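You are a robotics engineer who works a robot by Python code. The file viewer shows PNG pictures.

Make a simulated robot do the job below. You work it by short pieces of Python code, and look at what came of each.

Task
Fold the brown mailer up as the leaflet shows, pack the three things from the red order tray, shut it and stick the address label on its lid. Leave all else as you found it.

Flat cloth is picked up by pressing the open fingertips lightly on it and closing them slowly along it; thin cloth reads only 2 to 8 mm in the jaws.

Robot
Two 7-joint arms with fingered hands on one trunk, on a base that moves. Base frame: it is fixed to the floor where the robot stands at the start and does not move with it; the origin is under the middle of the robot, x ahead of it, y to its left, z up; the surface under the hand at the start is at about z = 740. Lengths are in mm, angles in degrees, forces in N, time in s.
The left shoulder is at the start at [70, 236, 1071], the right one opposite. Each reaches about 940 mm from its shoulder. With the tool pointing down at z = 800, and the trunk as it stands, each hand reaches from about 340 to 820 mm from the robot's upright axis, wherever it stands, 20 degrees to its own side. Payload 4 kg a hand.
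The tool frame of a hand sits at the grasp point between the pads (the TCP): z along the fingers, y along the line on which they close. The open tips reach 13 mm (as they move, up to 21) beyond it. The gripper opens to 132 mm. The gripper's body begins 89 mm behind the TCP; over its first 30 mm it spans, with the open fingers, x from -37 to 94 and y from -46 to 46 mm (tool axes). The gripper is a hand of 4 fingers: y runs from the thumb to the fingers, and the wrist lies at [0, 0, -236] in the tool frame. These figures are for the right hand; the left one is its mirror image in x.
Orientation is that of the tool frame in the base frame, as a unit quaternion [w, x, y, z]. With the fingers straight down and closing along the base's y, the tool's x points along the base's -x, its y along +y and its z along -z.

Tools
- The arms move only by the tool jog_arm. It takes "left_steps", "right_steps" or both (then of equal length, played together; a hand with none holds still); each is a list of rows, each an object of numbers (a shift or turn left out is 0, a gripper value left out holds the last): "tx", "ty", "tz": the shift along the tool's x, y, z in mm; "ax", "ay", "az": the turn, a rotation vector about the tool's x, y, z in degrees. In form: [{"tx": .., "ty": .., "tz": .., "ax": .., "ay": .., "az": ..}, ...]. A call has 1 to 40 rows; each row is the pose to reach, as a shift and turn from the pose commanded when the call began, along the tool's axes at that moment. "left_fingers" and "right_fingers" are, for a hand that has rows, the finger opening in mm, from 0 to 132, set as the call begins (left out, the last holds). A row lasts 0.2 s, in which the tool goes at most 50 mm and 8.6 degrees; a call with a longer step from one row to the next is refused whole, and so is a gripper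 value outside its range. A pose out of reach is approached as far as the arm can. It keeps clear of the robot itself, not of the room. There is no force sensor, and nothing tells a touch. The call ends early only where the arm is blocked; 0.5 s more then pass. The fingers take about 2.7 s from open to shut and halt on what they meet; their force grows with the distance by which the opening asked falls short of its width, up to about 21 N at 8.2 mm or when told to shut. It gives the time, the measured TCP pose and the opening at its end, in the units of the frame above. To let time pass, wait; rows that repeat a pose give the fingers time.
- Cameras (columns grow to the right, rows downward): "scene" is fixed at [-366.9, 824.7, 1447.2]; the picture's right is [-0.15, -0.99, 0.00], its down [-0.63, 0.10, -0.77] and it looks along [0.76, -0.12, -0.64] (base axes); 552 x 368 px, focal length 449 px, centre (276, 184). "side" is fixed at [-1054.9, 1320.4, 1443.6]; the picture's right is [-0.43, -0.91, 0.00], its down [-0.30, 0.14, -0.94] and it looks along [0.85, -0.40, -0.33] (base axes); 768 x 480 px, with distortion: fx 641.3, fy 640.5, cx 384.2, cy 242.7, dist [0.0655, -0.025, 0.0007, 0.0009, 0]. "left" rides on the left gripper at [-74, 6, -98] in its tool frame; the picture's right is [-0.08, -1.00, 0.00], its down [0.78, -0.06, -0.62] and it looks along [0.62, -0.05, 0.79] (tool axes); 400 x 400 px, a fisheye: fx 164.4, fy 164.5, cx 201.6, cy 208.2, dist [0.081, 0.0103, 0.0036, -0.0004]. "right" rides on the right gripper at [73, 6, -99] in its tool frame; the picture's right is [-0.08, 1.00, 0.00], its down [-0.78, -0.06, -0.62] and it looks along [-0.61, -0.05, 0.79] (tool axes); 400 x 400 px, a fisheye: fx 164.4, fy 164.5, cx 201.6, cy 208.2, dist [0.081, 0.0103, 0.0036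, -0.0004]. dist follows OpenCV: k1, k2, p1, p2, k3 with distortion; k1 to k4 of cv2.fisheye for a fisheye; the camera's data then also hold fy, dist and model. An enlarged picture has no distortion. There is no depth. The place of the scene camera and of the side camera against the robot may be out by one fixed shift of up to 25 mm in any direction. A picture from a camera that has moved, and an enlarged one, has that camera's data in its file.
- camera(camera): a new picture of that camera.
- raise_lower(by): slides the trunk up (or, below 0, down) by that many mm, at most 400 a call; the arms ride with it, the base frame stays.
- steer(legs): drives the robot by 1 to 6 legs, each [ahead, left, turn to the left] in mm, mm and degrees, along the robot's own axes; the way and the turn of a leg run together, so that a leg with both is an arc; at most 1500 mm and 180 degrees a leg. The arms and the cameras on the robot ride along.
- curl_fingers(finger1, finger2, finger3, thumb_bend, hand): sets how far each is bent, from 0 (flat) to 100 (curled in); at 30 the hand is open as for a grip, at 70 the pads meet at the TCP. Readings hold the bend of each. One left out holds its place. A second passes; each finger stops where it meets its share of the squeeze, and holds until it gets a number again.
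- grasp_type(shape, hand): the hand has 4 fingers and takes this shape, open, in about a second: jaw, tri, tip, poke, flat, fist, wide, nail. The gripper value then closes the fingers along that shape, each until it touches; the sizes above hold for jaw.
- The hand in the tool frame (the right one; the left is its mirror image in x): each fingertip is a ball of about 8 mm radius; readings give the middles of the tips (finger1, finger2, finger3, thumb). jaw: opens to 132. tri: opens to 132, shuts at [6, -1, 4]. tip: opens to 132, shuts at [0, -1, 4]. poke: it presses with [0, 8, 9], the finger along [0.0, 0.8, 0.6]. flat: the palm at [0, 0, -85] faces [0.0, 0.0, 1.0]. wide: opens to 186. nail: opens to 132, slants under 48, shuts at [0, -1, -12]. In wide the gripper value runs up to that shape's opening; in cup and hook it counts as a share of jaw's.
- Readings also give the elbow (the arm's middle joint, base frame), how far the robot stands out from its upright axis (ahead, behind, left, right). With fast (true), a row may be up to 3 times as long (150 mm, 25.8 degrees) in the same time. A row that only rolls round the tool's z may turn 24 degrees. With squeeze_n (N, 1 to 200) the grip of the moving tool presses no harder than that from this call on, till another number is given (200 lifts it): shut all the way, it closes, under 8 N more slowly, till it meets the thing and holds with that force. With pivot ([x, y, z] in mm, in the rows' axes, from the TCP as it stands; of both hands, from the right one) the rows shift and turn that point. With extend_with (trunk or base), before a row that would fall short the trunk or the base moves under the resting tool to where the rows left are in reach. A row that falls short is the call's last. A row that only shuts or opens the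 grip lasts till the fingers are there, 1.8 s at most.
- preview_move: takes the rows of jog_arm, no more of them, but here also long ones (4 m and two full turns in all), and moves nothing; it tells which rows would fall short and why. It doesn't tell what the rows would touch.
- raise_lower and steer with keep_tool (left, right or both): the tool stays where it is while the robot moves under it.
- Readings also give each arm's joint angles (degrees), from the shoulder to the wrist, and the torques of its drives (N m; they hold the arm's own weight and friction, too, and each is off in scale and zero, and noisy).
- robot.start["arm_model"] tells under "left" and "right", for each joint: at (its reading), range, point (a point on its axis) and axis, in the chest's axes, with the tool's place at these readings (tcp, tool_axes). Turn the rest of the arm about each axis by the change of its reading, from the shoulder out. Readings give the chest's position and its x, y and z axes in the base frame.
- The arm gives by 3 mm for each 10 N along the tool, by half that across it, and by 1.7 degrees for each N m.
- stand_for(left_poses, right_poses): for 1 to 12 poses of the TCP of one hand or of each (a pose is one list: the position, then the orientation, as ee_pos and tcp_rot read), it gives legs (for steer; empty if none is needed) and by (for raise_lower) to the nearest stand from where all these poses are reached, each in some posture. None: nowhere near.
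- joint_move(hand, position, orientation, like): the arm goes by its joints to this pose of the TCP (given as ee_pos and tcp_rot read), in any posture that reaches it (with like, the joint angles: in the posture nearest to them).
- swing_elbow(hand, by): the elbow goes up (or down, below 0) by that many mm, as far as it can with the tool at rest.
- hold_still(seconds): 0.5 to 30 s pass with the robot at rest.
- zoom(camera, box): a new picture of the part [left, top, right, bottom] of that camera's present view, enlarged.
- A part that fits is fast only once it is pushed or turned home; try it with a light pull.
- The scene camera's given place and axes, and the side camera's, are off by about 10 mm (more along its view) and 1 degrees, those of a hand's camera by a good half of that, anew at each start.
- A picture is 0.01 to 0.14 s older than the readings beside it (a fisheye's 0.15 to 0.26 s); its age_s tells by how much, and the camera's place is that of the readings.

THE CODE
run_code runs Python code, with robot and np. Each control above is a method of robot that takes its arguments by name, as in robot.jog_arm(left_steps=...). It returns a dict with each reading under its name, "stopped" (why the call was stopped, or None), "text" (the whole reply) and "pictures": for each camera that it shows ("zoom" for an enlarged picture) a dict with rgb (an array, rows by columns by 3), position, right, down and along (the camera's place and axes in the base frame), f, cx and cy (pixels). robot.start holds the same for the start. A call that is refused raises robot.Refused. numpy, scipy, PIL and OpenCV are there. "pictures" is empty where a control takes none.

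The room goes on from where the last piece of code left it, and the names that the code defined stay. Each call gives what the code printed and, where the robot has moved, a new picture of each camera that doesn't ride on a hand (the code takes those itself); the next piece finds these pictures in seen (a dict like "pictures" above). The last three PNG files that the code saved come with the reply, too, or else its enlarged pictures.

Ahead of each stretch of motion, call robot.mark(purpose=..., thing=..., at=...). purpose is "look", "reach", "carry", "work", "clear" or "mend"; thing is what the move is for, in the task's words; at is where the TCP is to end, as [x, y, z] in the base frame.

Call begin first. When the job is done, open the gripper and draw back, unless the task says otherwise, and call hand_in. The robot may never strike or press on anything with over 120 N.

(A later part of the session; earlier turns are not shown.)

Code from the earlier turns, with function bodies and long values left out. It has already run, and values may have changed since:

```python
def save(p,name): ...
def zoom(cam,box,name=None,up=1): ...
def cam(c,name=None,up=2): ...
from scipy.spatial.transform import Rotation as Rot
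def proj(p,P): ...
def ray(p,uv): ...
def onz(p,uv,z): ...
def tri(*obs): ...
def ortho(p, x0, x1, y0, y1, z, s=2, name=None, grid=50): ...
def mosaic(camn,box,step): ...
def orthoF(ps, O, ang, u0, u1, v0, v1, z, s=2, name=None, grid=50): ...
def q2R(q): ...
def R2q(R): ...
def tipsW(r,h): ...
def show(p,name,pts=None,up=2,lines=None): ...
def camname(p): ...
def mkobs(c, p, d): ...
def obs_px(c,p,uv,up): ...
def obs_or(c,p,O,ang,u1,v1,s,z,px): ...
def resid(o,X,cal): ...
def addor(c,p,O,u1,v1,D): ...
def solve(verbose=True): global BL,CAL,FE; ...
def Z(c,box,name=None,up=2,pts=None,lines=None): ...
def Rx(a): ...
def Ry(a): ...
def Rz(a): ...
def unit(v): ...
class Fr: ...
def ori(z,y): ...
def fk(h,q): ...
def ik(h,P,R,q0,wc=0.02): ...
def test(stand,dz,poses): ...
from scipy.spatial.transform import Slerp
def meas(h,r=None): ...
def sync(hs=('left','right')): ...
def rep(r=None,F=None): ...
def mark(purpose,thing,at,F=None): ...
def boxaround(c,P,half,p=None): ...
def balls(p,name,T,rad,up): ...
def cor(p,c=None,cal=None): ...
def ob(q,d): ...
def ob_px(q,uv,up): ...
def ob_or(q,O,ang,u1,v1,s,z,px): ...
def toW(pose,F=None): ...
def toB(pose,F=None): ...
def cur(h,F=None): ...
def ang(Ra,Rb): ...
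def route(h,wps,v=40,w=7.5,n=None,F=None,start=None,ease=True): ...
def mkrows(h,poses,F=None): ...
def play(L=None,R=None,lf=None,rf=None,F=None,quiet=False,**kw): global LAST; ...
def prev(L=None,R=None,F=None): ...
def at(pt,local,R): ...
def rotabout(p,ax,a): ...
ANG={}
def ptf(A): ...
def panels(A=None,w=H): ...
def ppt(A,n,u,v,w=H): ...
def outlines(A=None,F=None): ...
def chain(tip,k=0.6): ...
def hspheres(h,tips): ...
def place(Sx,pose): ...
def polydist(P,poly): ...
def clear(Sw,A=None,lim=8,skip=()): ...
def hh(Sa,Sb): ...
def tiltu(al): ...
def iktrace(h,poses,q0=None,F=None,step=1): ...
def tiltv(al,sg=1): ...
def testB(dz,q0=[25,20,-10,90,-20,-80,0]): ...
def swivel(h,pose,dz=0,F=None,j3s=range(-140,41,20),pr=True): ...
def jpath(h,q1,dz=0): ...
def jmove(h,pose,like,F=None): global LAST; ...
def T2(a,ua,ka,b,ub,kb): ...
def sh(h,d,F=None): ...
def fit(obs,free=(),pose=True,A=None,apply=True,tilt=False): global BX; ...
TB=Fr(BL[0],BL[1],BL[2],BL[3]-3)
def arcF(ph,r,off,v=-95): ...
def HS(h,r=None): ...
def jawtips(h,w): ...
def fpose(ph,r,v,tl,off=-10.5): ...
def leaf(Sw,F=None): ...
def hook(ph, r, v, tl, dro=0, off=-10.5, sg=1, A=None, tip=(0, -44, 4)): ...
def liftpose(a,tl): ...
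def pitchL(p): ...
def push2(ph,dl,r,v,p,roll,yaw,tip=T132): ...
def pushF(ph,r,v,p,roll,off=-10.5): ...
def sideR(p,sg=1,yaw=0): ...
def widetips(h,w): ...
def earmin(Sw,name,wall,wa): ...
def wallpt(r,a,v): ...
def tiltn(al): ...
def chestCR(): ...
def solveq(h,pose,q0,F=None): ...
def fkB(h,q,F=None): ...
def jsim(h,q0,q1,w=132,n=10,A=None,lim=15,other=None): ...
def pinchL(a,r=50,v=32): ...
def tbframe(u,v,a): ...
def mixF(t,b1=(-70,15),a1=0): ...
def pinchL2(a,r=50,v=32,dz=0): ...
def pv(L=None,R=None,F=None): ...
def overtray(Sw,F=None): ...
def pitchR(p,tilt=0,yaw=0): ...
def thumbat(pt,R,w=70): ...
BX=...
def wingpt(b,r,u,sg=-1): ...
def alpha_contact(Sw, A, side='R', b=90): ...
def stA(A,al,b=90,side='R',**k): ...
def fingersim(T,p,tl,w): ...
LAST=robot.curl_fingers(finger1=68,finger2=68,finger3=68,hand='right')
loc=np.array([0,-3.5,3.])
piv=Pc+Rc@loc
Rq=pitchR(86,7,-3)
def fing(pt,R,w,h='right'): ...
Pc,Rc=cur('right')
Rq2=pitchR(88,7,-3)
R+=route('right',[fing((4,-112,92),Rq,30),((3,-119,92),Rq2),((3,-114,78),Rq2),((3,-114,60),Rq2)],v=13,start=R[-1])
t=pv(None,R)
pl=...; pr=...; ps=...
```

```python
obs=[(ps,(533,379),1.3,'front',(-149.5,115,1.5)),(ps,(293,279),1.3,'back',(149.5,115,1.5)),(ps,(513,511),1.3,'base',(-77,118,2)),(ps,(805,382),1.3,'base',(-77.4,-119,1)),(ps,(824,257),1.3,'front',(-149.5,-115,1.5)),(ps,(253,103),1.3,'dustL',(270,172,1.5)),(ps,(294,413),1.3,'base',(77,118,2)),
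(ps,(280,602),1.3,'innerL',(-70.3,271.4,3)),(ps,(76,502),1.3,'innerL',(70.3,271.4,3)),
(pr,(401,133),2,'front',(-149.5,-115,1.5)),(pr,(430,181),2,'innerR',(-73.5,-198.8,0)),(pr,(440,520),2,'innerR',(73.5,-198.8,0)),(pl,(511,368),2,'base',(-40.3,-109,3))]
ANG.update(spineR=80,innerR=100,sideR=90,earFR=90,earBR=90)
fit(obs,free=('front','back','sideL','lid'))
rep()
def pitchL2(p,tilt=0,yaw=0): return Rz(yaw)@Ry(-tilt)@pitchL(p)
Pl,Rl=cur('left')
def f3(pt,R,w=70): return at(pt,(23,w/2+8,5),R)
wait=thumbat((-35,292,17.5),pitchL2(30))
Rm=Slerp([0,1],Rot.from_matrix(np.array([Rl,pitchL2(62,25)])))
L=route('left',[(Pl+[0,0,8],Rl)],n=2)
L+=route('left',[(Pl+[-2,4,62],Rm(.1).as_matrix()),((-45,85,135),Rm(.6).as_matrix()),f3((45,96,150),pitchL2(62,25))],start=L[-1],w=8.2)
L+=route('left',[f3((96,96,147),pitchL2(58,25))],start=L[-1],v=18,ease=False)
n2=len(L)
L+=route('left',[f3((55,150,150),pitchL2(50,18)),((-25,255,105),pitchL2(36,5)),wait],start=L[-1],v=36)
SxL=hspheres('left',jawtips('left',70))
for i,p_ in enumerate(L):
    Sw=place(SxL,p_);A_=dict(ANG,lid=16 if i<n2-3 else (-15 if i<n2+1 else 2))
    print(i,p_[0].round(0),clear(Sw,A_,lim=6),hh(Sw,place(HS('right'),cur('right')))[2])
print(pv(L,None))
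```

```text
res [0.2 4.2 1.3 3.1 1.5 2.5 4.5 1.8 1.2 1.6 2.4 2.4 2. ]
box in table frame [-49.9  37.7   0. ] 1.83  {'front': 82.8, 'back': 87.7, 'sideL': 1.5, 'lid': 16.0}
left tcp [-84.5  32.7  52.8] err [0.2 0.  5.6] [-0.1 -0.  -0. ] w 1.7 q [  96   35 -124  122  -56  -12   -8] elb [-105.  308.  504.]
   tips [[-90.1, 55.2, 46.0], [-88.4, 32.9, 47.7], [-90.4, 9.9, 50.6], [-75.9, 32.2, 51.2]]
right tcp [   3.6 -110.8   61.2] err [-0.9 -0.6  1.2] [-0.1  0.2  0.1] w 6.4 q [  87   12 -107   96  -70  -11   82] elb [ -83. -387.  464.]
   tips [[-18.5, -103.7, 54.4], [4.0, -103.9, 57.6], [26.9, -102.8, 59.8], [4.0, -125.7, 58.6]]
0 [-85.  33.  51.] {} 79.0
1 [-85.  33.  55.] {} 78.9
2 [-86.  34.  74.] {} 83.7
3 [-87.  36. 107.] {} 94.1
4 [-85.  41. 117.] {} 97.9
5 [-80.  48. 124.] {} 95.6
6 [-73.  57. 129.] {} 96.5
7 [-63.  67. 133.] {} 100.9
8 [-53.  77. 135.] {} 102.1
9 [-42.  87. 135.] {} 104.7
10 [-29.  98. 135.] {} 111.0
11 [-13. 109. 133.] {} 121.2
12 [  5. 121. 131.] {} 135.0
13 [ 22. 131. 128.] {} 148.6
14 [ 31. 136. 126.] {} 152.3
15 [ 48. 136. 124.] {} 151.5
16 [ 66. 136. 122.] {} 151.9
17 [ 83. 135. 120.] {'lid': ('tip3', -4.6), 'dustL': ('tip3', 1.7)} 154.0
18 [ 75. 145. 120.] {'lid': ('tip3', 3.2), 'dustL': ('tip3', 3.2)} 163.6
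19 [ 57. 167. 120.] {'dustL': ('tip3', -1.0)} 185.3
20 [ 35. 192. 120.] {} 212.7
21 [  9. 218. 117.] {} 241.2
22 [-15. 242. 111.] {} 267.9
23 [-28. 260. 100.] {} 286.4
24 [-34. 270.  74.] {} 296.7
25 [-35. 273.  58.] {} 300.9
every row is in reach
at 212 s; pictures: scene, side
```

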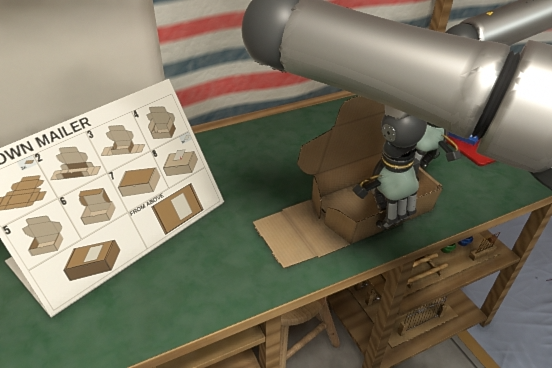

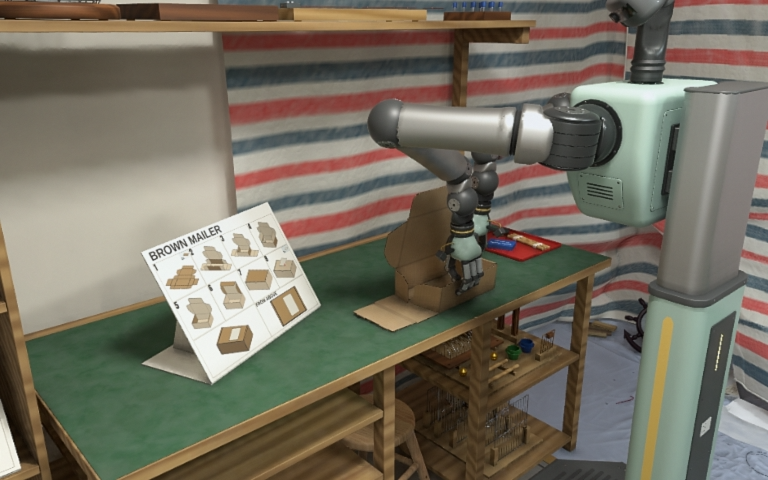

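```python
L[0]=(Pl+[3,0,2],Rl);L[1]=(Pl+[3,0,8],Rl)
Pr,Rr=cur('right');Rhold=(Pr+[0,0,-3.5],Rr)
def rock(a,pose=None):
    P,R=pose or Rhold;c=np.array([0,-119.3,0]);M=Rx(a);return (c+M@(P-c),M@R)
R=[Rhold]*(len(L)-2)+[rock(a) for a in (1,3,5.5,8,9.5,10)]
t=pv(L,R);print(t)
if 'every row' in t:
    mark('reach','left side wall of the mailer, from under its wing',L[-1][0])
    play(L=L,R=R,lf=70)
    pl=cor(cam('left'),'left');show(pl,'b.png',None,2)
    ps=Z('side',[340,180,540,335],'c.png',1.3)
    pr=cor(cam('right'),'right');show(pr,'a.png',None,2)
```

```text
every row is in reach
left tcp [-34.4 271.7  58.2] err [ 0.6 -1.5  0.2] [-0.2  0.2  0.1] w 69.7 q [  77   72 -122   76  -26   64   23] elb [-273.  455.  438.]
   tips [[-56.8, 246.1, 92.6], [-34.0, 245.6, 93.0], [-12.0, 247.0, 91.6], [-34.0, 291.9, 17.5]]
right tcp [   4.7 -119.7   58.7] err [0.3 0.4 1.5] [-0.1  0.1  0. ] w 7.5 q [  84   22 -106  101  -60  -12   76] elb [ -98. -447.  447.]
   tips [[-17.4, -110.6, 53.3], [5.3, -111.0, 55.5], [28.1, -111.6, 58.7], [4.6, -132.9, 53.9]]
at 219 s; pictures: scene, side, b.png, c.png, a.png
```

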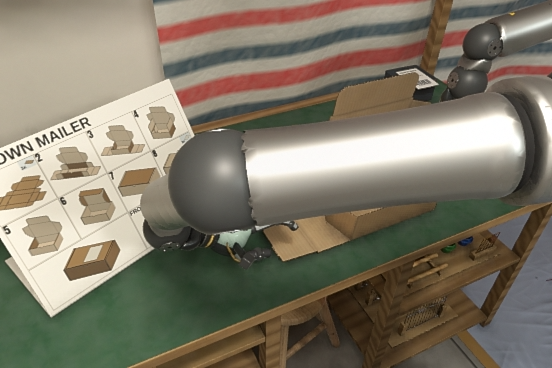

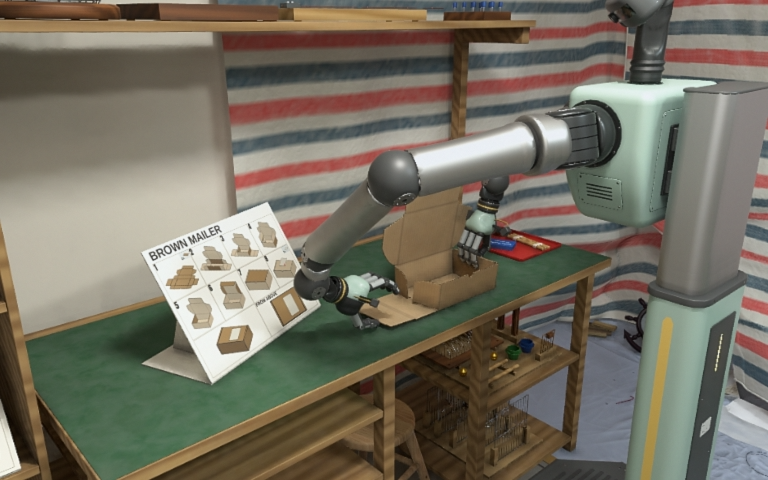

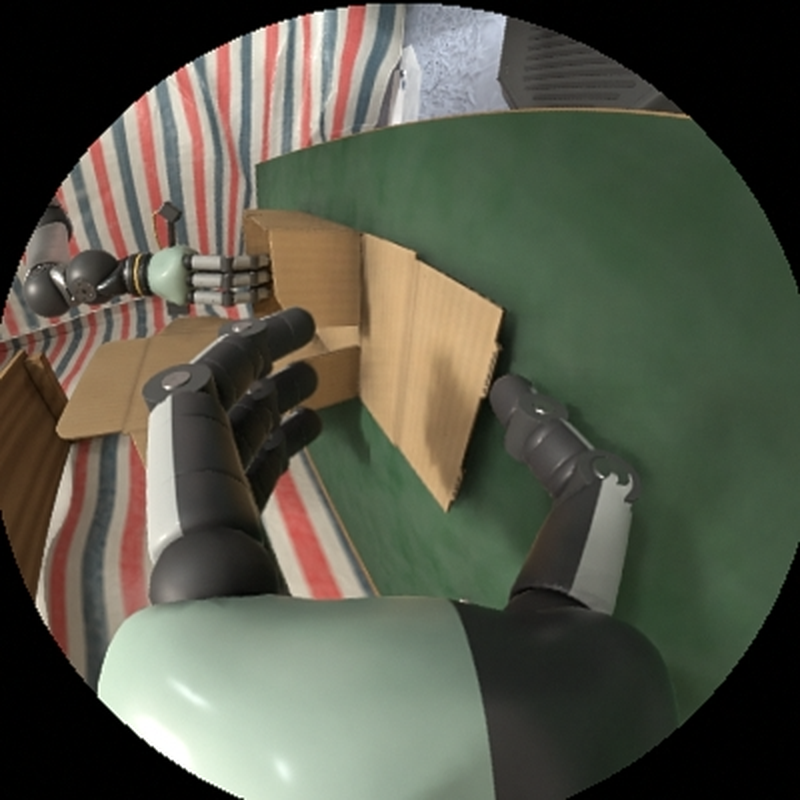

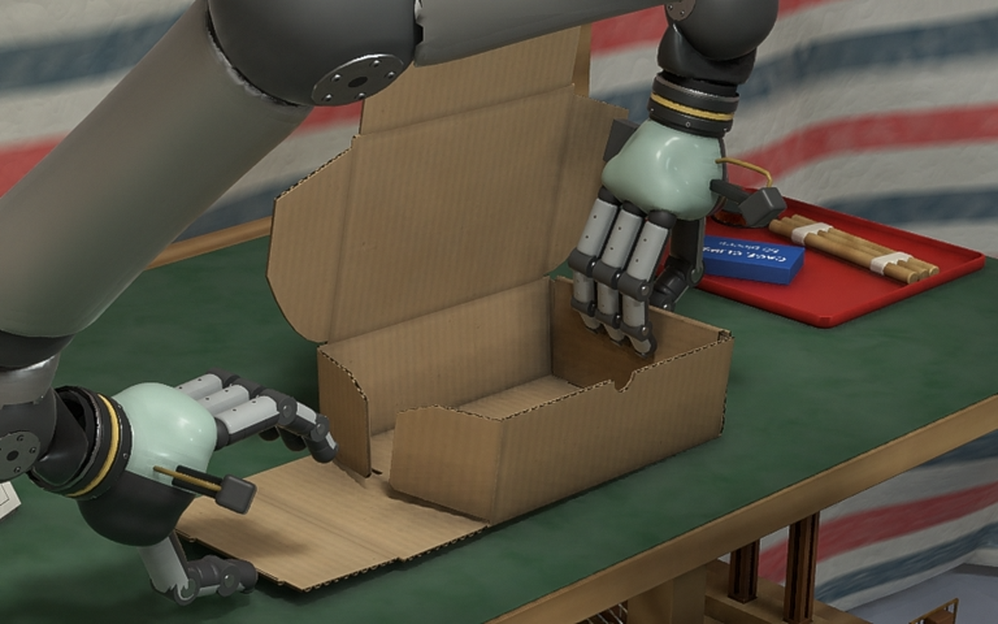

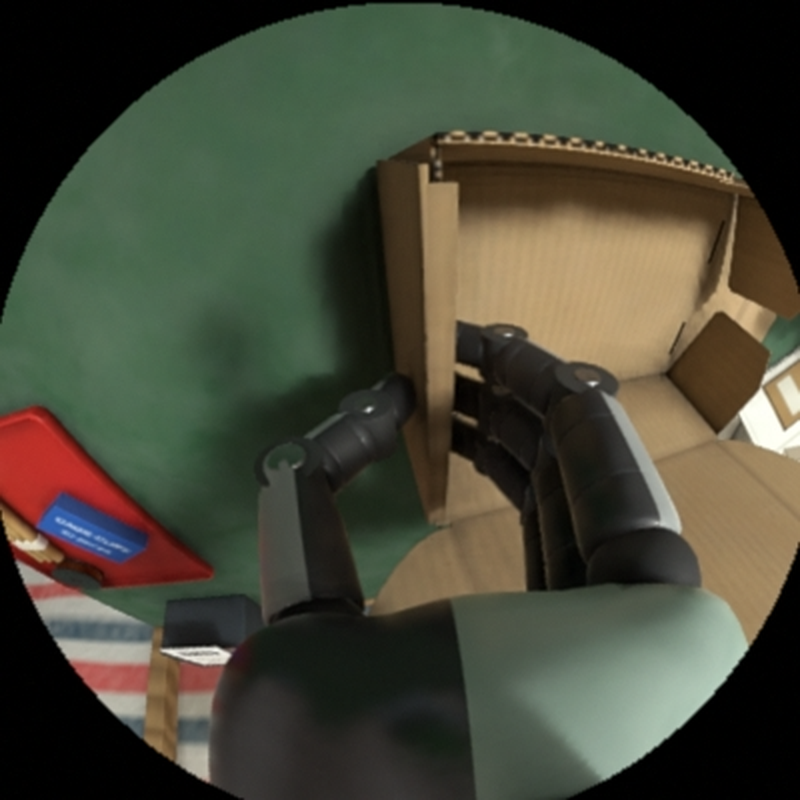

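```python
obs=[(ps,(502,419),1.3,'front',(-149.5,115,1.5)),(ps,(319,347),1.3,'back',(149.5,115,1.5)),(ps,(488,523),1.3,'base',(-77,118,2)),(ps,(722,432),1.3,'base',(-77.4,-119,1)),(ps,(733,337),1.3,'front',(-149.5,-115,1.5)),(ps,(275,199),1.3,'dustL',(270,172,1.5)),(ps,(355,137),1.3,'lid',(297,106,1.5)),(ps,(552,280),1.3,'back',(149.5,-115,1.5)),
(ps,(304,588),1.3,'innerL',(-70.3,271.4,3)),(ps,(176,529),1.3,'innerL',(70.3,271.4,3)),
(pl,(503,311),2,'innerL',(-70.3,271.4,3)),(pl,(447,512),2,'innerL',(70.3,271.4,3)),(pl,(415,253),2,'sideL',(-77.4,192.2,3)),
(pr,(432,134),2,'front',(-149.5,-115,1.5)),(pr,(378,162),2,'base',(-77.4,-119,1))]
Ft,At=fit(obs,free=('front','back','sideL','lid'),tilt=True,apply=False)
for u in (-70,-35,0,70): print(u,BX.b(Ft.w(ppt(At,'innerL',u,271.4,0))).round(1))
print([BX.b(Ft.w(p)).round(1) for p in ((-76,-119,0),(76,-119,0),(-76,118,0))])
```

```text
res [ 2.3  1.9  2.3  3.4  2.   0.8  1.9  1.2  4.2 14.9  1.2  2.3  3.5  2.2  2. ]
box in table frame [-49.6  32.7   3.7] 0.82 [1.5 0.8] {'front': 84.9, 'back': 84.3, 'sideL': -1.5, 'lid': 13.4}
-70 [-65.1 267.4   7.8]
-35 [-30.1 266.8   7.3]
0 [  4.9 266.2   6.8]
70 [ 74.9 265.    5.8]
[array([ -78. , -122.7,    1.7]), array([  74. , -125.3,   -0.5]), array([-73.8, 114.2,   7.9])]
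at 219 s; pictures: none, as the robot has not moved
```

```python
Pr,Rr=cur('right')
R=[(Pr+d,Rr) for d in ([0,0,-2.5],[0,0,-4.5],[0,-2,-4.7],[0,-4.5,-5],[0,-6,-5.2])]
mark('work','mailer, rocked so that the left wing lifts',R[-1][0])
play(R=R)
pl=cor(cam('left'),'left');show(pl,'b.png',None,2)
ps=Z('side',[340,180,540,335],'c.png',1.3)
```

```text
left tcp [-34.8 271.7  58.1] err [ 0.2 -1.5  0.1] [-0.2  0.2  0.1] w 69.7 q [  77   72 -122   76  -26   64   23] elb [-271.  454.  444.]
   tips [[-57.2, 246.1, 92.5], [-34.4, 245.7, 92.9], [-12.4, 247.0, 91.5], [-34.4, 291.9, 17.4]]
right tcp [   4.  -123.2   58.9] err [-0.4  2.8  6.9] [ 0.2 -0.2 -0.1] w 7.5 q [  84   23 -106  102  -60  -13   75] elb [-101. -453.  446.]
   tips [[-18.0, -114.1, 53.4], [4.7, -114.6, 55.7], [27.4, -115.2, 59.1], [3.9, -135.7, 54.5]]
at 221 s; pictures: scene, side, b.png, c.png
```

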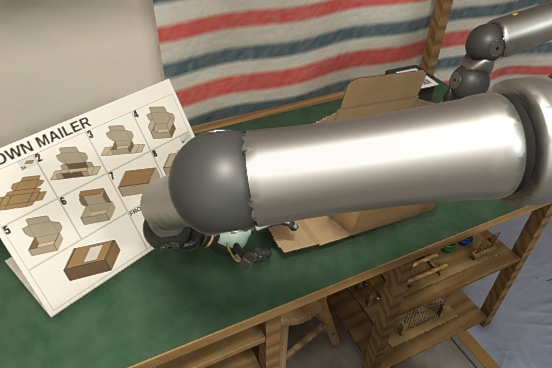

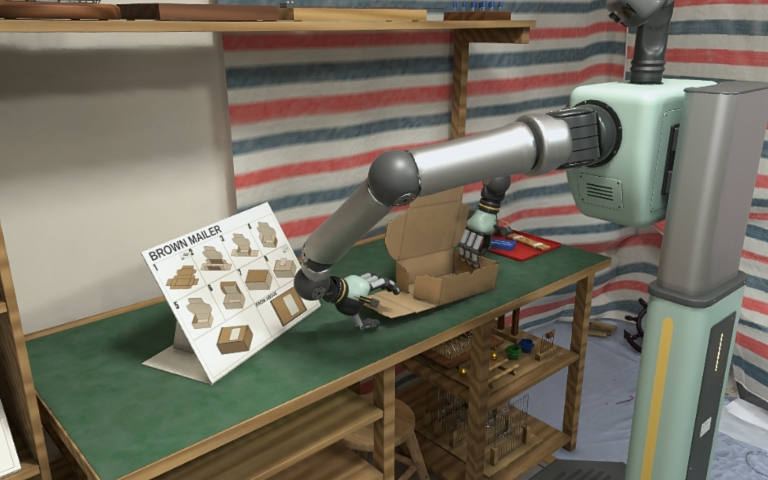

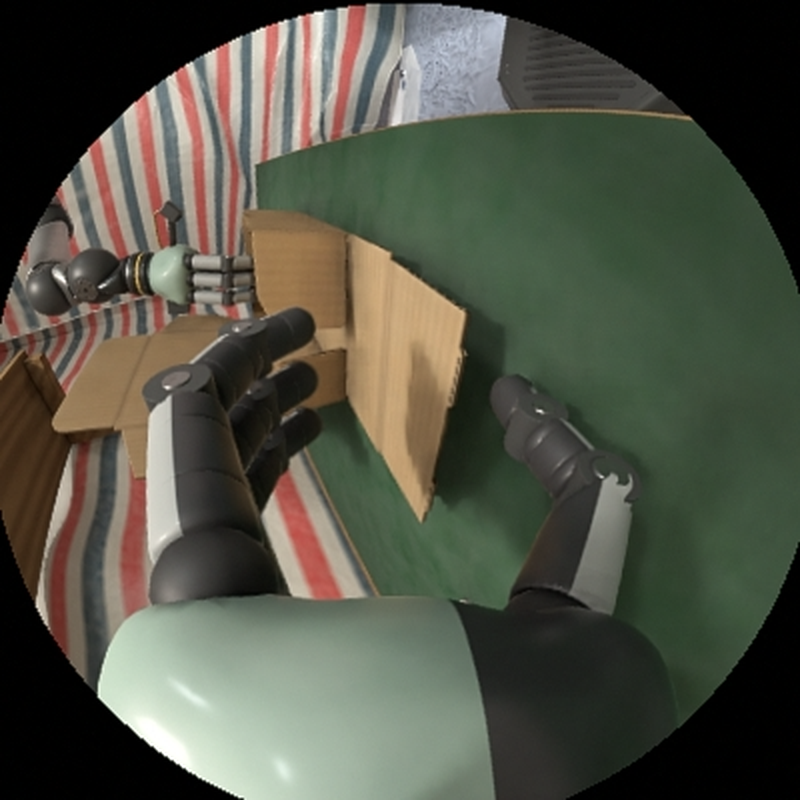

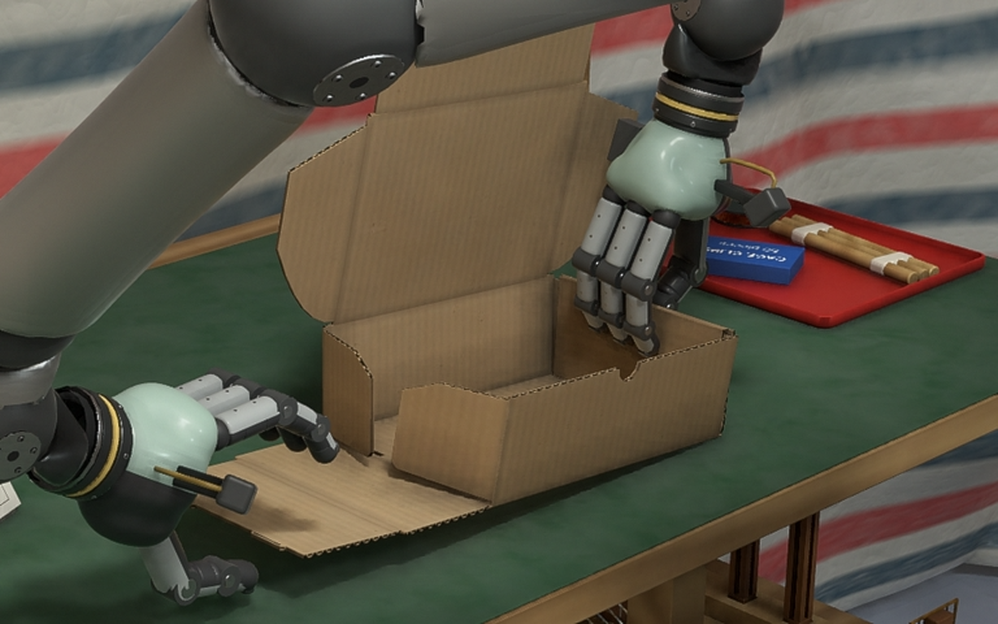

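```python
obs=[(ps,(508,398),1.3,'front',(-149.5,115,1.5)),(ps,(323,327),1.3,'back',(149.5,115,1.5)),(ps,(493,504),1.3,'base',(-77,118,2)),(ps,(722,432),1.3,'base',(-77.4,-119,1)),(ps,(738,336),1.3,'front',(-149.5,-115,1.5)),(ps,(289,173),1.3,'dustL',(270,172,1.5)),(ps,(370,115),1.3,'lid',(297,106,1.5)),(ps,(557,279),1.3,'back',(149.5,-115,1.5)),
(ps,(303,554),1.3,'innerL',(-70.3,271.4,3)),(pl,(466,311),2,'innerL',(-70.3,271.4,3)),(pl,(423,521),2,'innerL',(70.3,271.4,3)),(pl,(390,253),2,'sideL',(-77.4,192.2,3))]
Ft,At=fit(obs,free=('front','back','sideL','lid','dustL'),tilt=True,apply=False)
e=BX.b(Ft.w(ppt(At,'innerL',-35,271.4,0)));print(e)
BN=tbframe(*(TB.b(Ft.w((0,-119.3,0)))[:2]+119.3*np.array([-np.sin(np.radians(Ft.a-TB.a)),np.cos(np.radians(Ft.a-TB.a))])),Ft.a-TB.a)
print(TB.b(BN.o),BN.a-TB.a,cur('right',BN)[0],BN.b(tipsW(LAST,'right')).round(1))
WL=48
L=route('left',[thumbat((-35,243,19),pitchL2(30),WL)],v=18,F=BN)
n1=len(L)
L+=[thumbat(wingpt(b,124,-35,1),pitchL2(30),WL) for b in (13.5,15,17)]
L+=route('left',[thumbat(wingpt(b,r,u,1),pitchL2(p),WL) for b,r,p,u in ((30,123,26,-28),(45,121,20,-10),(55,119,16,5),(61,118,13,15))],v=20,start=L[-1])
Pr,Rr=cur('right',BN)
R=[(Pr,Rr)]*(n1-1)+route('right',[(np.array([Pr[0],-109.5,Pr[2]+1.5]),Rr)],n=4,F=BN)
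t=pv(L,R,BN);print(t)
```

```text
res [1.  2.3 1.9 2.4 0.7 1.5 2.1 1.8 4.3 1.5 2.3 3.9]
box in table frame [-49.9  35.1  11.2] 0.79 [4.7 0.6] {'front': 84.7, 'back': 85.7, 'sideL': -1.5, 'lid': 11.8, 'dustL': 1.7}
[-30.28 268.65  29.93]
[-49.95  35.52   0.  ] 0.7912456384153721 [   6.85 -123.75   52.04] [[ -15.8 -112.2   53.4]
 [   6.9 -112.3   55.7]
 [  29.6 -112.5   59.1]
 [   6.5 -133.4   54.5]]
every row is in reach
at 221 s; pictures: scene, side
```

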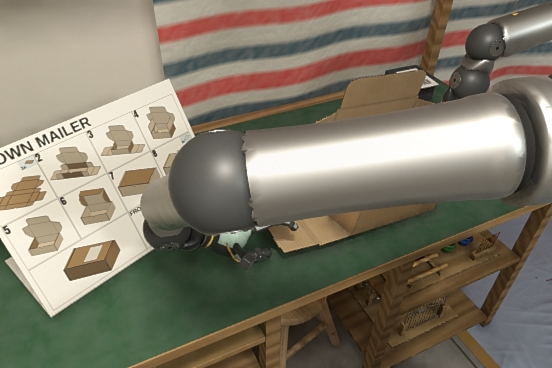

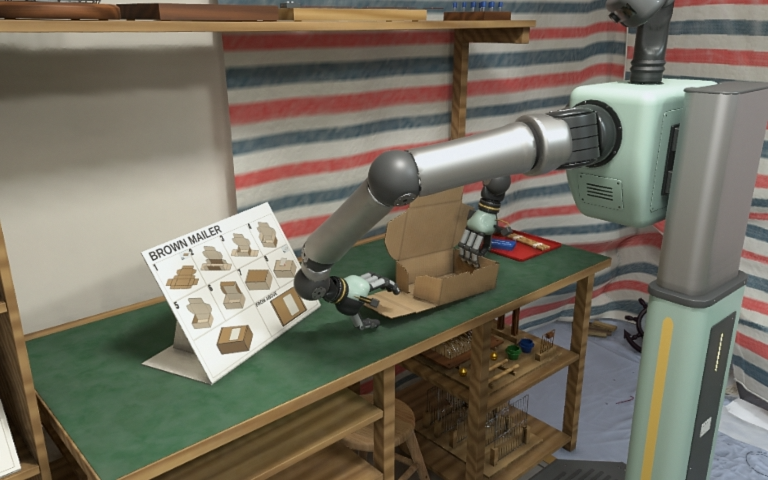

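```python
L=[cur('left',BN)]+route('left',[thumbat((-35,243,18),pitchL2(31),WL)],v=16,F=BN)
n1=len(L)
L+=[thumbat(wingpt(b,124,-35,1),pitchL2(30),WL) for b in (13.5,15,17)]
L+=route('left',[thumbat(wingpt(b,r,u,1),pitchL2(p),WL) for b,r,p,u in ((30,123,26,-28),(45,121,20,-10),(55,119,16,5),(61,118,13,15))],v=20,start=L[-1])
R=[(Pr+[0,-2.2,0],Rr)]*(n1-1)
R+=route('right',[(np.array([Pr[0],-111.5,Pr[2]+1.5]),Rr)],n=4,start=R[-1])
t=pv(L,R,BN);print(t)
if 'every row' in t:
    mark('work','left side wall of the mailer',L[-1][0],BN)
    play(L=L,R=R,F=BN,lf=WL)
    BX=BN
    pl=cor(cam('left'),'left');show(pl,'b.png',None,2)
    ps=Z('side',[360,200,520,335],'c.png',1.3)
    pr=cor(cam('right'),'right');show(pr,'a.png',None,2)
```

```text
every row is in reach
left tcp [ 14.5 180.3 133.4] err [-0.5 -0.3  0.3] [-0.1  0.3 -0.3] w 47.4 q [  66   67 -103   77  -16   72   39] elb [-261.  440.  416.]
   tips [[-8.2, 167.0, 163.3], [14.9, 168.0, 163.5], [38.2, 168.8, 163.2], [14.9, 183.9, 99.9]]
right tcp [   8.3 -111.8   56.1] err [ 1.5 -0.3  2.6] [-0.1  0.2 -0.4] w 7.1 q [  84   22 -105  101  -60  -13   76] elb [ -91. -442.  446.]
   tips [[-13.9, -104.7, 50.8], [8.9, -105.2, 54.2], [31.7, -107.1, 55.6], [8.6, -126.6, 49.3]]
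at 224 s; pictures: scene, side, b.png, c.png, a.png
```

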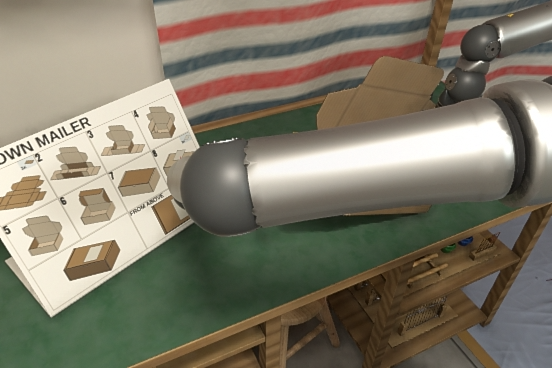

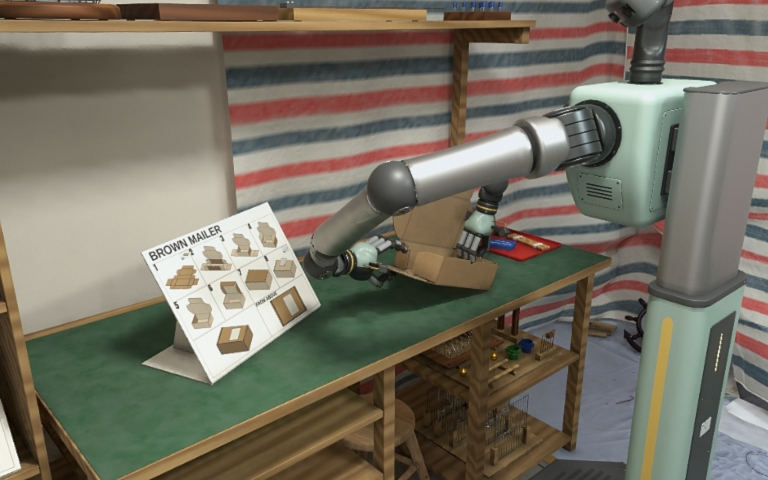

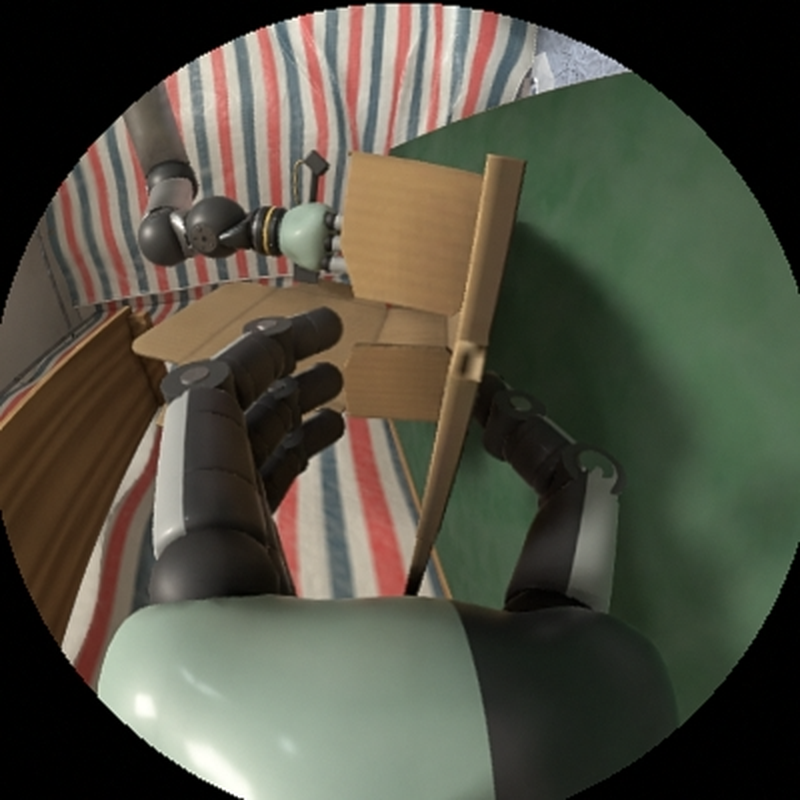

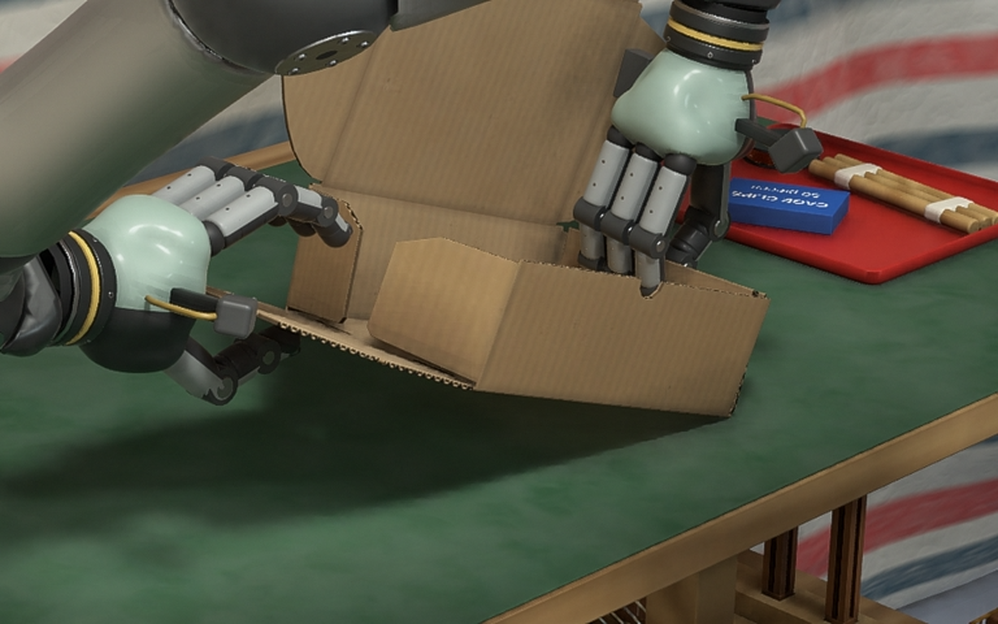

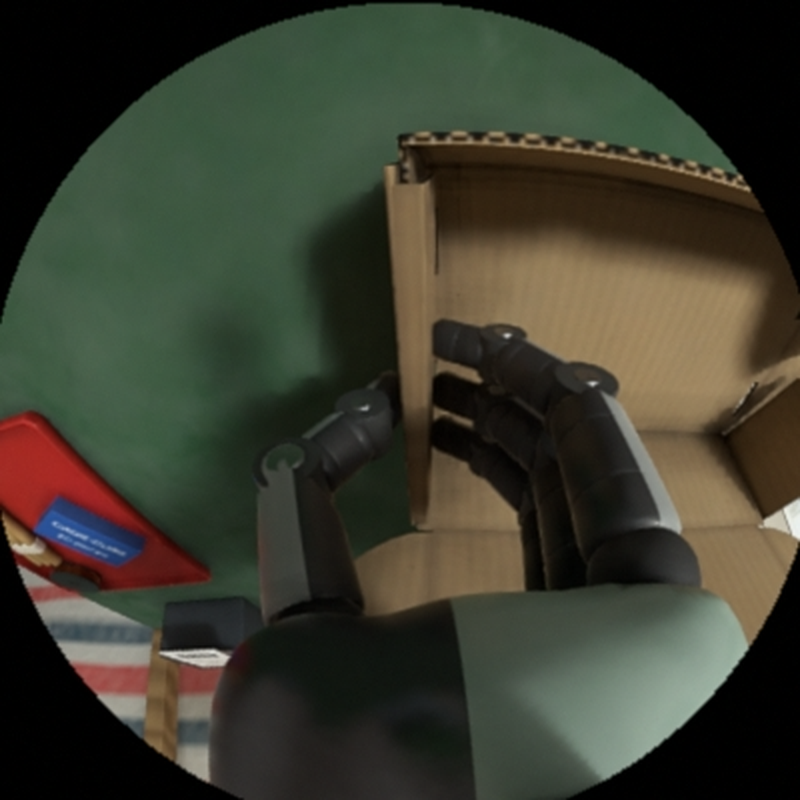

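```python
obs=[(ps,(520,261),1.3,'front',(-149.5,115,1.5)),(ps,(312,184),1.3,'back',(149.5,115,1.5)),(ps,(475,388),1.3,'base',(-77,118,2)),(ps,(731,413),1.3,'base',(-77.4,-119,1)),(ps,(770,297),1.3,'front',(-149.5,-115,1.5)),(ps,(286,309),1.3,'base',(77,118,2)),(ps,(565,226),1.3,'back',(149.5,-115,1.5)),
(pr,(399,136),2,'front',(-149.5,-115,1.5)),(pl,(505,157),2,'base',(-77.4,118,1.5)),(pl,(470,345),2,'sideL',(-77.4,192.2,1.5))]
ANG['sideL']=5
Ft,At=fit(obs,free=('front','back','sideL'),tilt=True,apply=False)
print([BX.b(Ft.w(p)).round(1) for p in ((-76,-119,0),(76,-119,0),(-76,118,0),ppt(At,'innerL',0,274,1.5))])
```

```text
res [ 9.5  5.2 12.2  3.2  3.1  5.4  5.1  5.4 22.6 36.3]
box in table frame [-41.   44.2  40.5] -4.56 [19.5  2. ] {'front': 82.0, 'back': 83.2, 'sideL': 6.8}
[array([-77.1, -96.9,   3.4]), array([  74.3, -109.3,   -1.6]), array([-56.3, 125.5,  82.4]), array([ 33.1, 258.1, 150.3])]
at 224 s; pictures: none, as the robot has not moved
```

```python
L=route('left',[thumbat((12,215,80),pitchL2(20),WL),thumbat((5,250,44),pitchL2(28),WL)],v=16)
Pr,Rr=cur('right')
R=route('right',[(Pr+[0,12,3],Rr)],n=len(L))
t=pv(L,R);print(t)
if 'every row' in t:
    mark('mend','mailer, set back flat',L[-1][0])
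    play(L=L,R=R)
    pl=cor(cam('left'),'left');show(pl,'b.png',None,2)
    ps=Z('side',[360,200,520,335],'c.png',1.3)
    pr=cor(cam('right'),'right');show(pr,'a.png',None,2)
```

```text
every row is in reach
left tcp [  4.9 237.3  74.8] err [-0.1 -0.5 -0.6] [0.1 0.1 0. ] w 47.0 q [  77   66 -118   73  -26   65   28] elb [-250.  439.  438.]
   tips [[-17.9, 216.6, 100.1], [5.2, 217.7, 100.6], [28.5, 218.5, 100.7], [5.4, 249.6, 43.4]]
right tcp [   8.5 -100.1   57.2] err [ 1.7 -0.6  0.7] [-0.2  0.1 -0.2] w 6.9 q [  84   20 -105  100  -61  -13   77] elb [ -88. -430.  442.]
   tips [[-14.6, -92.9, 51.6], [9.8, -92.7, 54.0], [32.2, -92.7, 56.5], [8.8, -114.1, 51.7]]
at 226 s; pictures: scene, side, b.png, c.png, a.png
```

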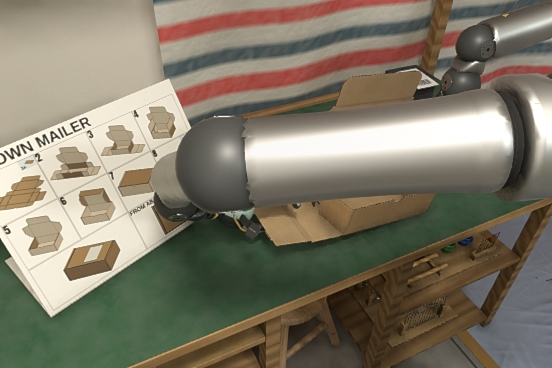

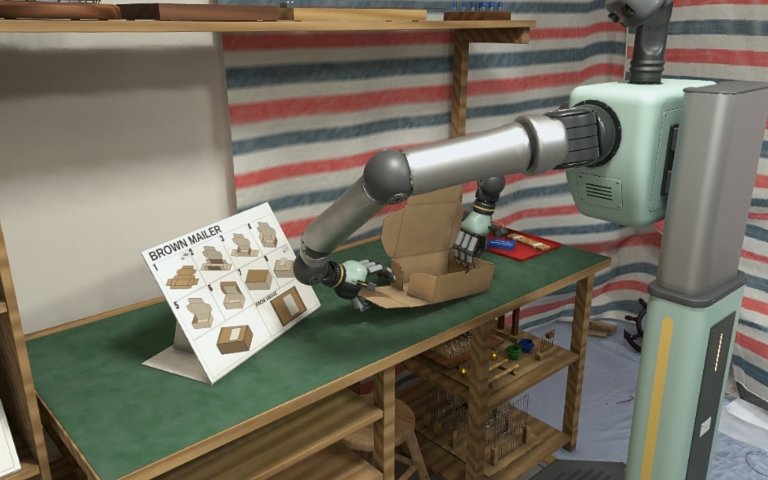

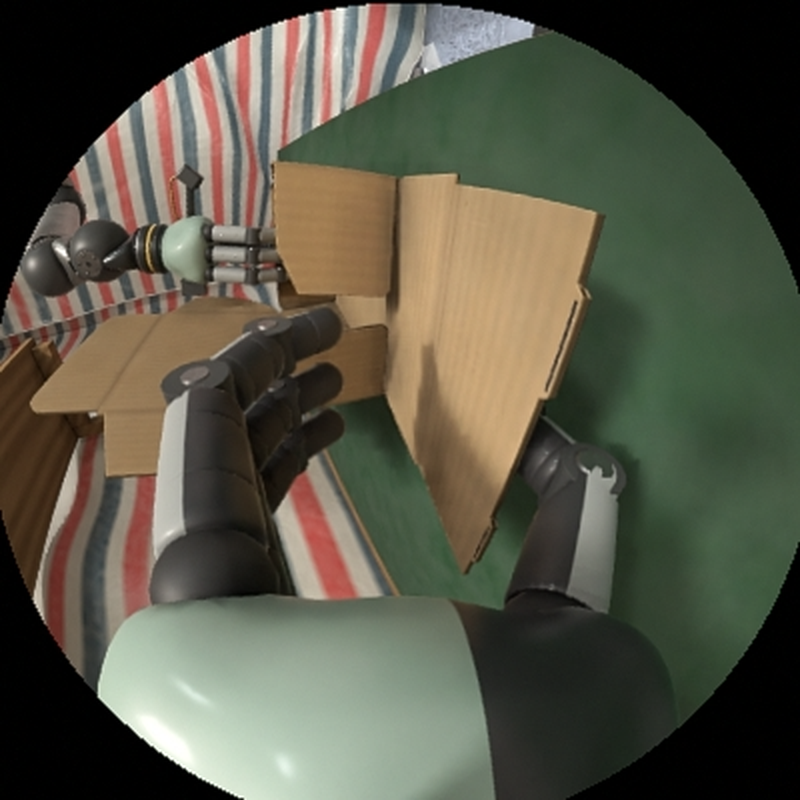

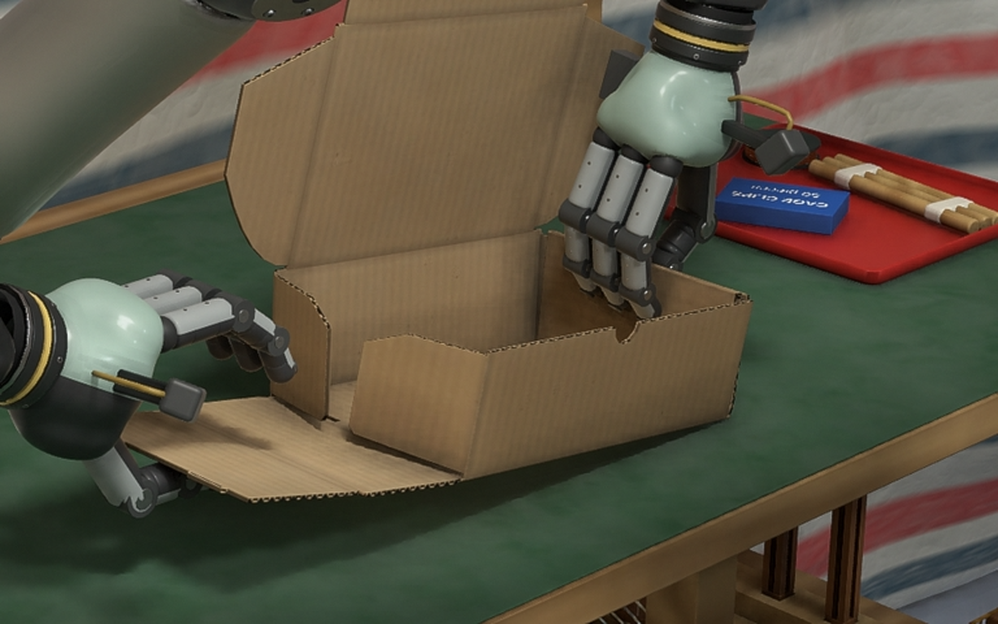

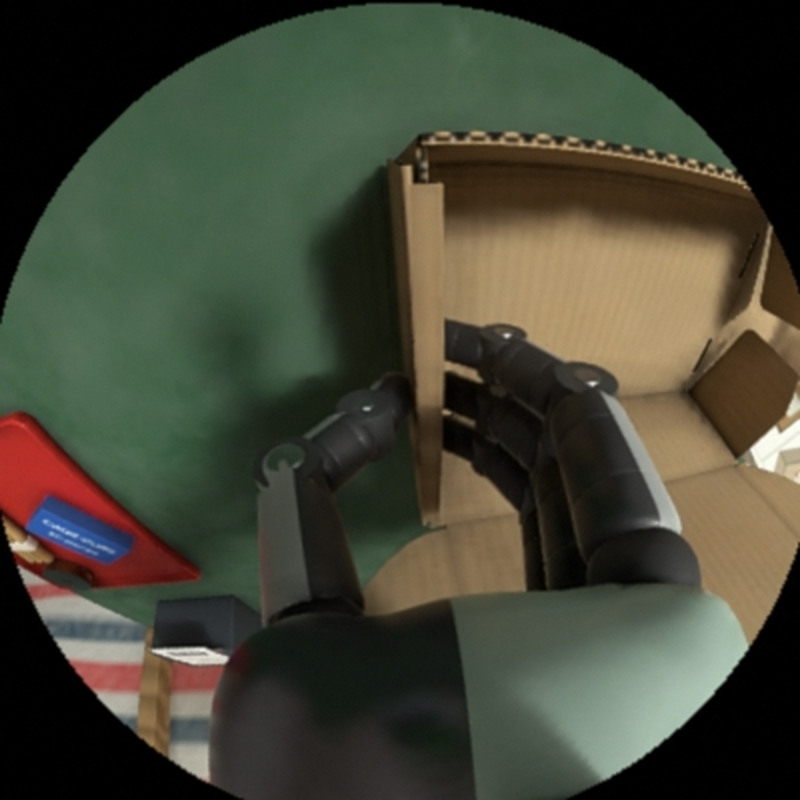

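```python
obs=[(ps,(487,352),1.3,'front',(-149.5,115,1.5)),(ps,(273,271),1.3,'back',(149.5,115,1.5)),(ps,(462,477),1.3,'base',(-77,118,2)),(ps,(729,416),1.3,'base',(-77.4,-119,1)),(ps,(752,301),1.3,'front',(-149.5,-115,1.5)),(ps,(272,397),1.3,'base',(77,118,2)),(ps,(541,231),1.3,'back',(149.5,-115,1.5)),(ps,(243,85),1.3,'dustL',(270,172,1.5)),(ps,(338,27),1.3,'lid',(297,106,1.5)),(ps,(248,499),1.3,'innerL',(-70.3,271.4,3)),
(pr,(419,136),2,'front',(-149.5,-115,1.5)),(pl,(596,212),2,'innerL',(-70.3,271.4,3)),(pl,(465,572),2,'innerL',(70.3,271.4,3)),(pl,(456,174),2,'sideL',(-77.4,192.2,3))]
Ft,At=fit(obs,free=('front','back','sideL','lid','dustL'),tilt=True,apply=False)
BN=tbframe(*(TB.b(Ft.w((0,-119.3,0)))[:2]+119.3*np.array([-np.sin(np.radians(Ft.a-TB.a)),np.cos(np.radians(Ft.a-TB.a))])),Ft.a-TB.a)
print(TB.b(BN.o),BN.a-TB.a);rep(F=BN)
WR=82
Rh=pitchR(91,5)
Pr,Rr=cur('right',BN)
R=route('right',[(Pr+[0,2,1],Rr),fing((4,-62,38),pitchR(86,6),WR),fing((4,-43,18),Rh,WR)],n=9,F=BN,ease=False)
R+=route('right',[fing((4,-42,3.5),Rh,WR)],n=3,start=R[-1],ease=False)
for i,p_ in enumerate(R):
    w=min(WR,7+10*i);print(i,p_[0].round(0),w,clear(place(hspheres('right',jawtips('right',w)),p_),dict(At,spineR=90,innerR=90,sideR=90),lim=3))
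print(pv(None,R,BN))
```

```text
res [0.4 0.6 1.1 2.8 0.7 2.9 0.6 0.9 1.1 1.5 0.9 0.4 0.8 3. ]
box in table frame [-48.9  55.7  17.1] 0.61 [7.6 0. ] {'front': 85.1, 'back': 83.0, 'sideL': 3.9, 'lid': 15.4, 'dustL': 1.8}
[-48.94  56.76   0.  ] 0.6080604609131655
left tcp [  2.9 216.1  74.8] err [-0.1 -0.5 -0.6] [0.1 0.1 0. ] w 47.0 q [  77   66 -118   73  -26   65   28] elb [-253.  417.  438.]
   tips [[-19.8, 195.3, 100.1], [3.3, 196.4, 100.6], [26.6, 197.4, 100.7], [3.4, 228.3, 43.4]]
right tcp [   7.6 -121.3   57.2] err [ 1.7 -0.6  0.7] [-0.2  0.1 -0.2] w 6.9 q [  84   20 -105  100  -61  -13   77] elb [ -88. -451.  442.]
   tips [[-15.5, -114.2, 51.6], [8.9, -113.9, 54.0], [31.2, -113.8, 56.5], [8.0, -135.3, 51.7]]
0 [   6. -117.   57.] 7 {'earFR': ('tip1', 0.6), 'earBR': ('tip3', -0.1), 'sideR': ('thtip', 0.7), 'innerR': ('tip3', -3.4)}
1 [   5. -115.   55.] 17 {}
2 [   5. -115.   51.] 27 {}
3 [   4. -114.   47.] 37 {}
4 [   4. -112.   42.] 47 {}
5 [   4. -110.   38.] 57 {}
6 [   4. -106.   34.] 67 {}
7 [  4. -99.  29.] 77 {}
8 [  3. -92.  24.] 82 {}
9 [  3. -92.  19.] 82 {'base': ('tip1', 0.1)}
10 [  3. -91.  14.] 82 {'base': ('tip1', -4.7), 'table': ('tip1', -1.7)}
11 [  3. -91.   9.] 82 {'base': ('tip1', -9.5), 'sideR': ('th', 0.3), 'spineR': ('th', 0.3), 'table': ('tip1', -6.5)}
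every row is in reach
at 226 s; pictures: scene, side
```

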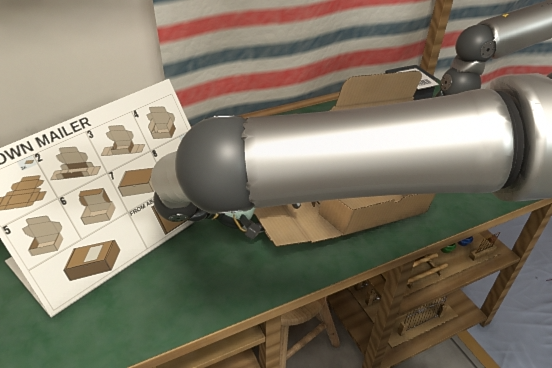

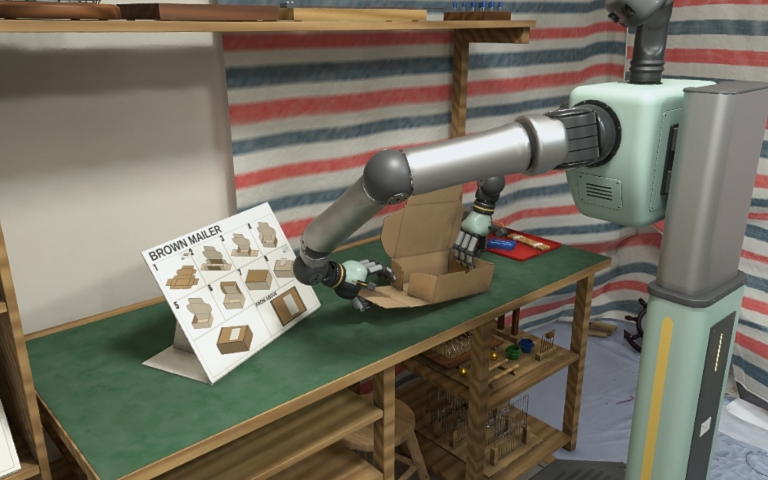

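```python
Rh=pitchR(91,3)
R=route('right',[(Pr+[0,2,1],Rr),fing((4,-64,38),pitchR(86,5),WR),fing((4,-46,18),Rh,WR)],n=9,F=BN,ease=False)
R+=route('right',[fing((4,-45,3),Rh,WR)],n=3,start=R[-1],ease=False)
L=[cur('left',BN)]*12
L+=route('left',[thumbat(wingpt(b,r,u,1),pitchL2(p),WL) for b,r,p,u in ((33,119,25,5),(45,119,20,8),(55,118,16,12),(61,118,13,15))],v=18,F=BN)
t=pv(L,R,BN);print(t)
if 'every row' in t:
    mark('work','left side wall of the mailer, base held down',L[-1][0],BN)
    play(L=L,R=R,F=BN,rf=WR)
    BX=BN
    pl=cor(cam('left'),'left');show(pl,'b.png',None,2)
    ps=Z('side',[360,200,520,335],'c.png',1.3)
    pr=cor(cam('right'),'right');show(pr,'a.png',None,2)
```

```text
every row is in reach
left tcp [ 15.1 181.9 133.3] err [0.1 1.3 0.2] [ 0.3 -0.2  0. ] w 45.1 q [  67   66 -104   73  -20   75   35] elb [-261.  416.  420.]
   tips [[-7.8, 168.3, 162.9], [15.3, 169.5, 163.3], [38.6, 170.3, 163.3], [15.7, 187.0, 103.2]]
right tcp [  5.1 -92.2  15.7] err [1.4 1.7 6.9] [1.2 0.8 0.6] w 80.8 q [  82    2 -109   80  -69   -8   77] elb [ -79. -349.  431.]
   tips [[-18.2, -45.4, 10.2], [4.7, -43.3, 11.0], [28.0, -43.4, 11.9], [5.8, -143.0, 12.8]]
at 230 s; pictures: scene, side, b.png, c.png, a.png
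```

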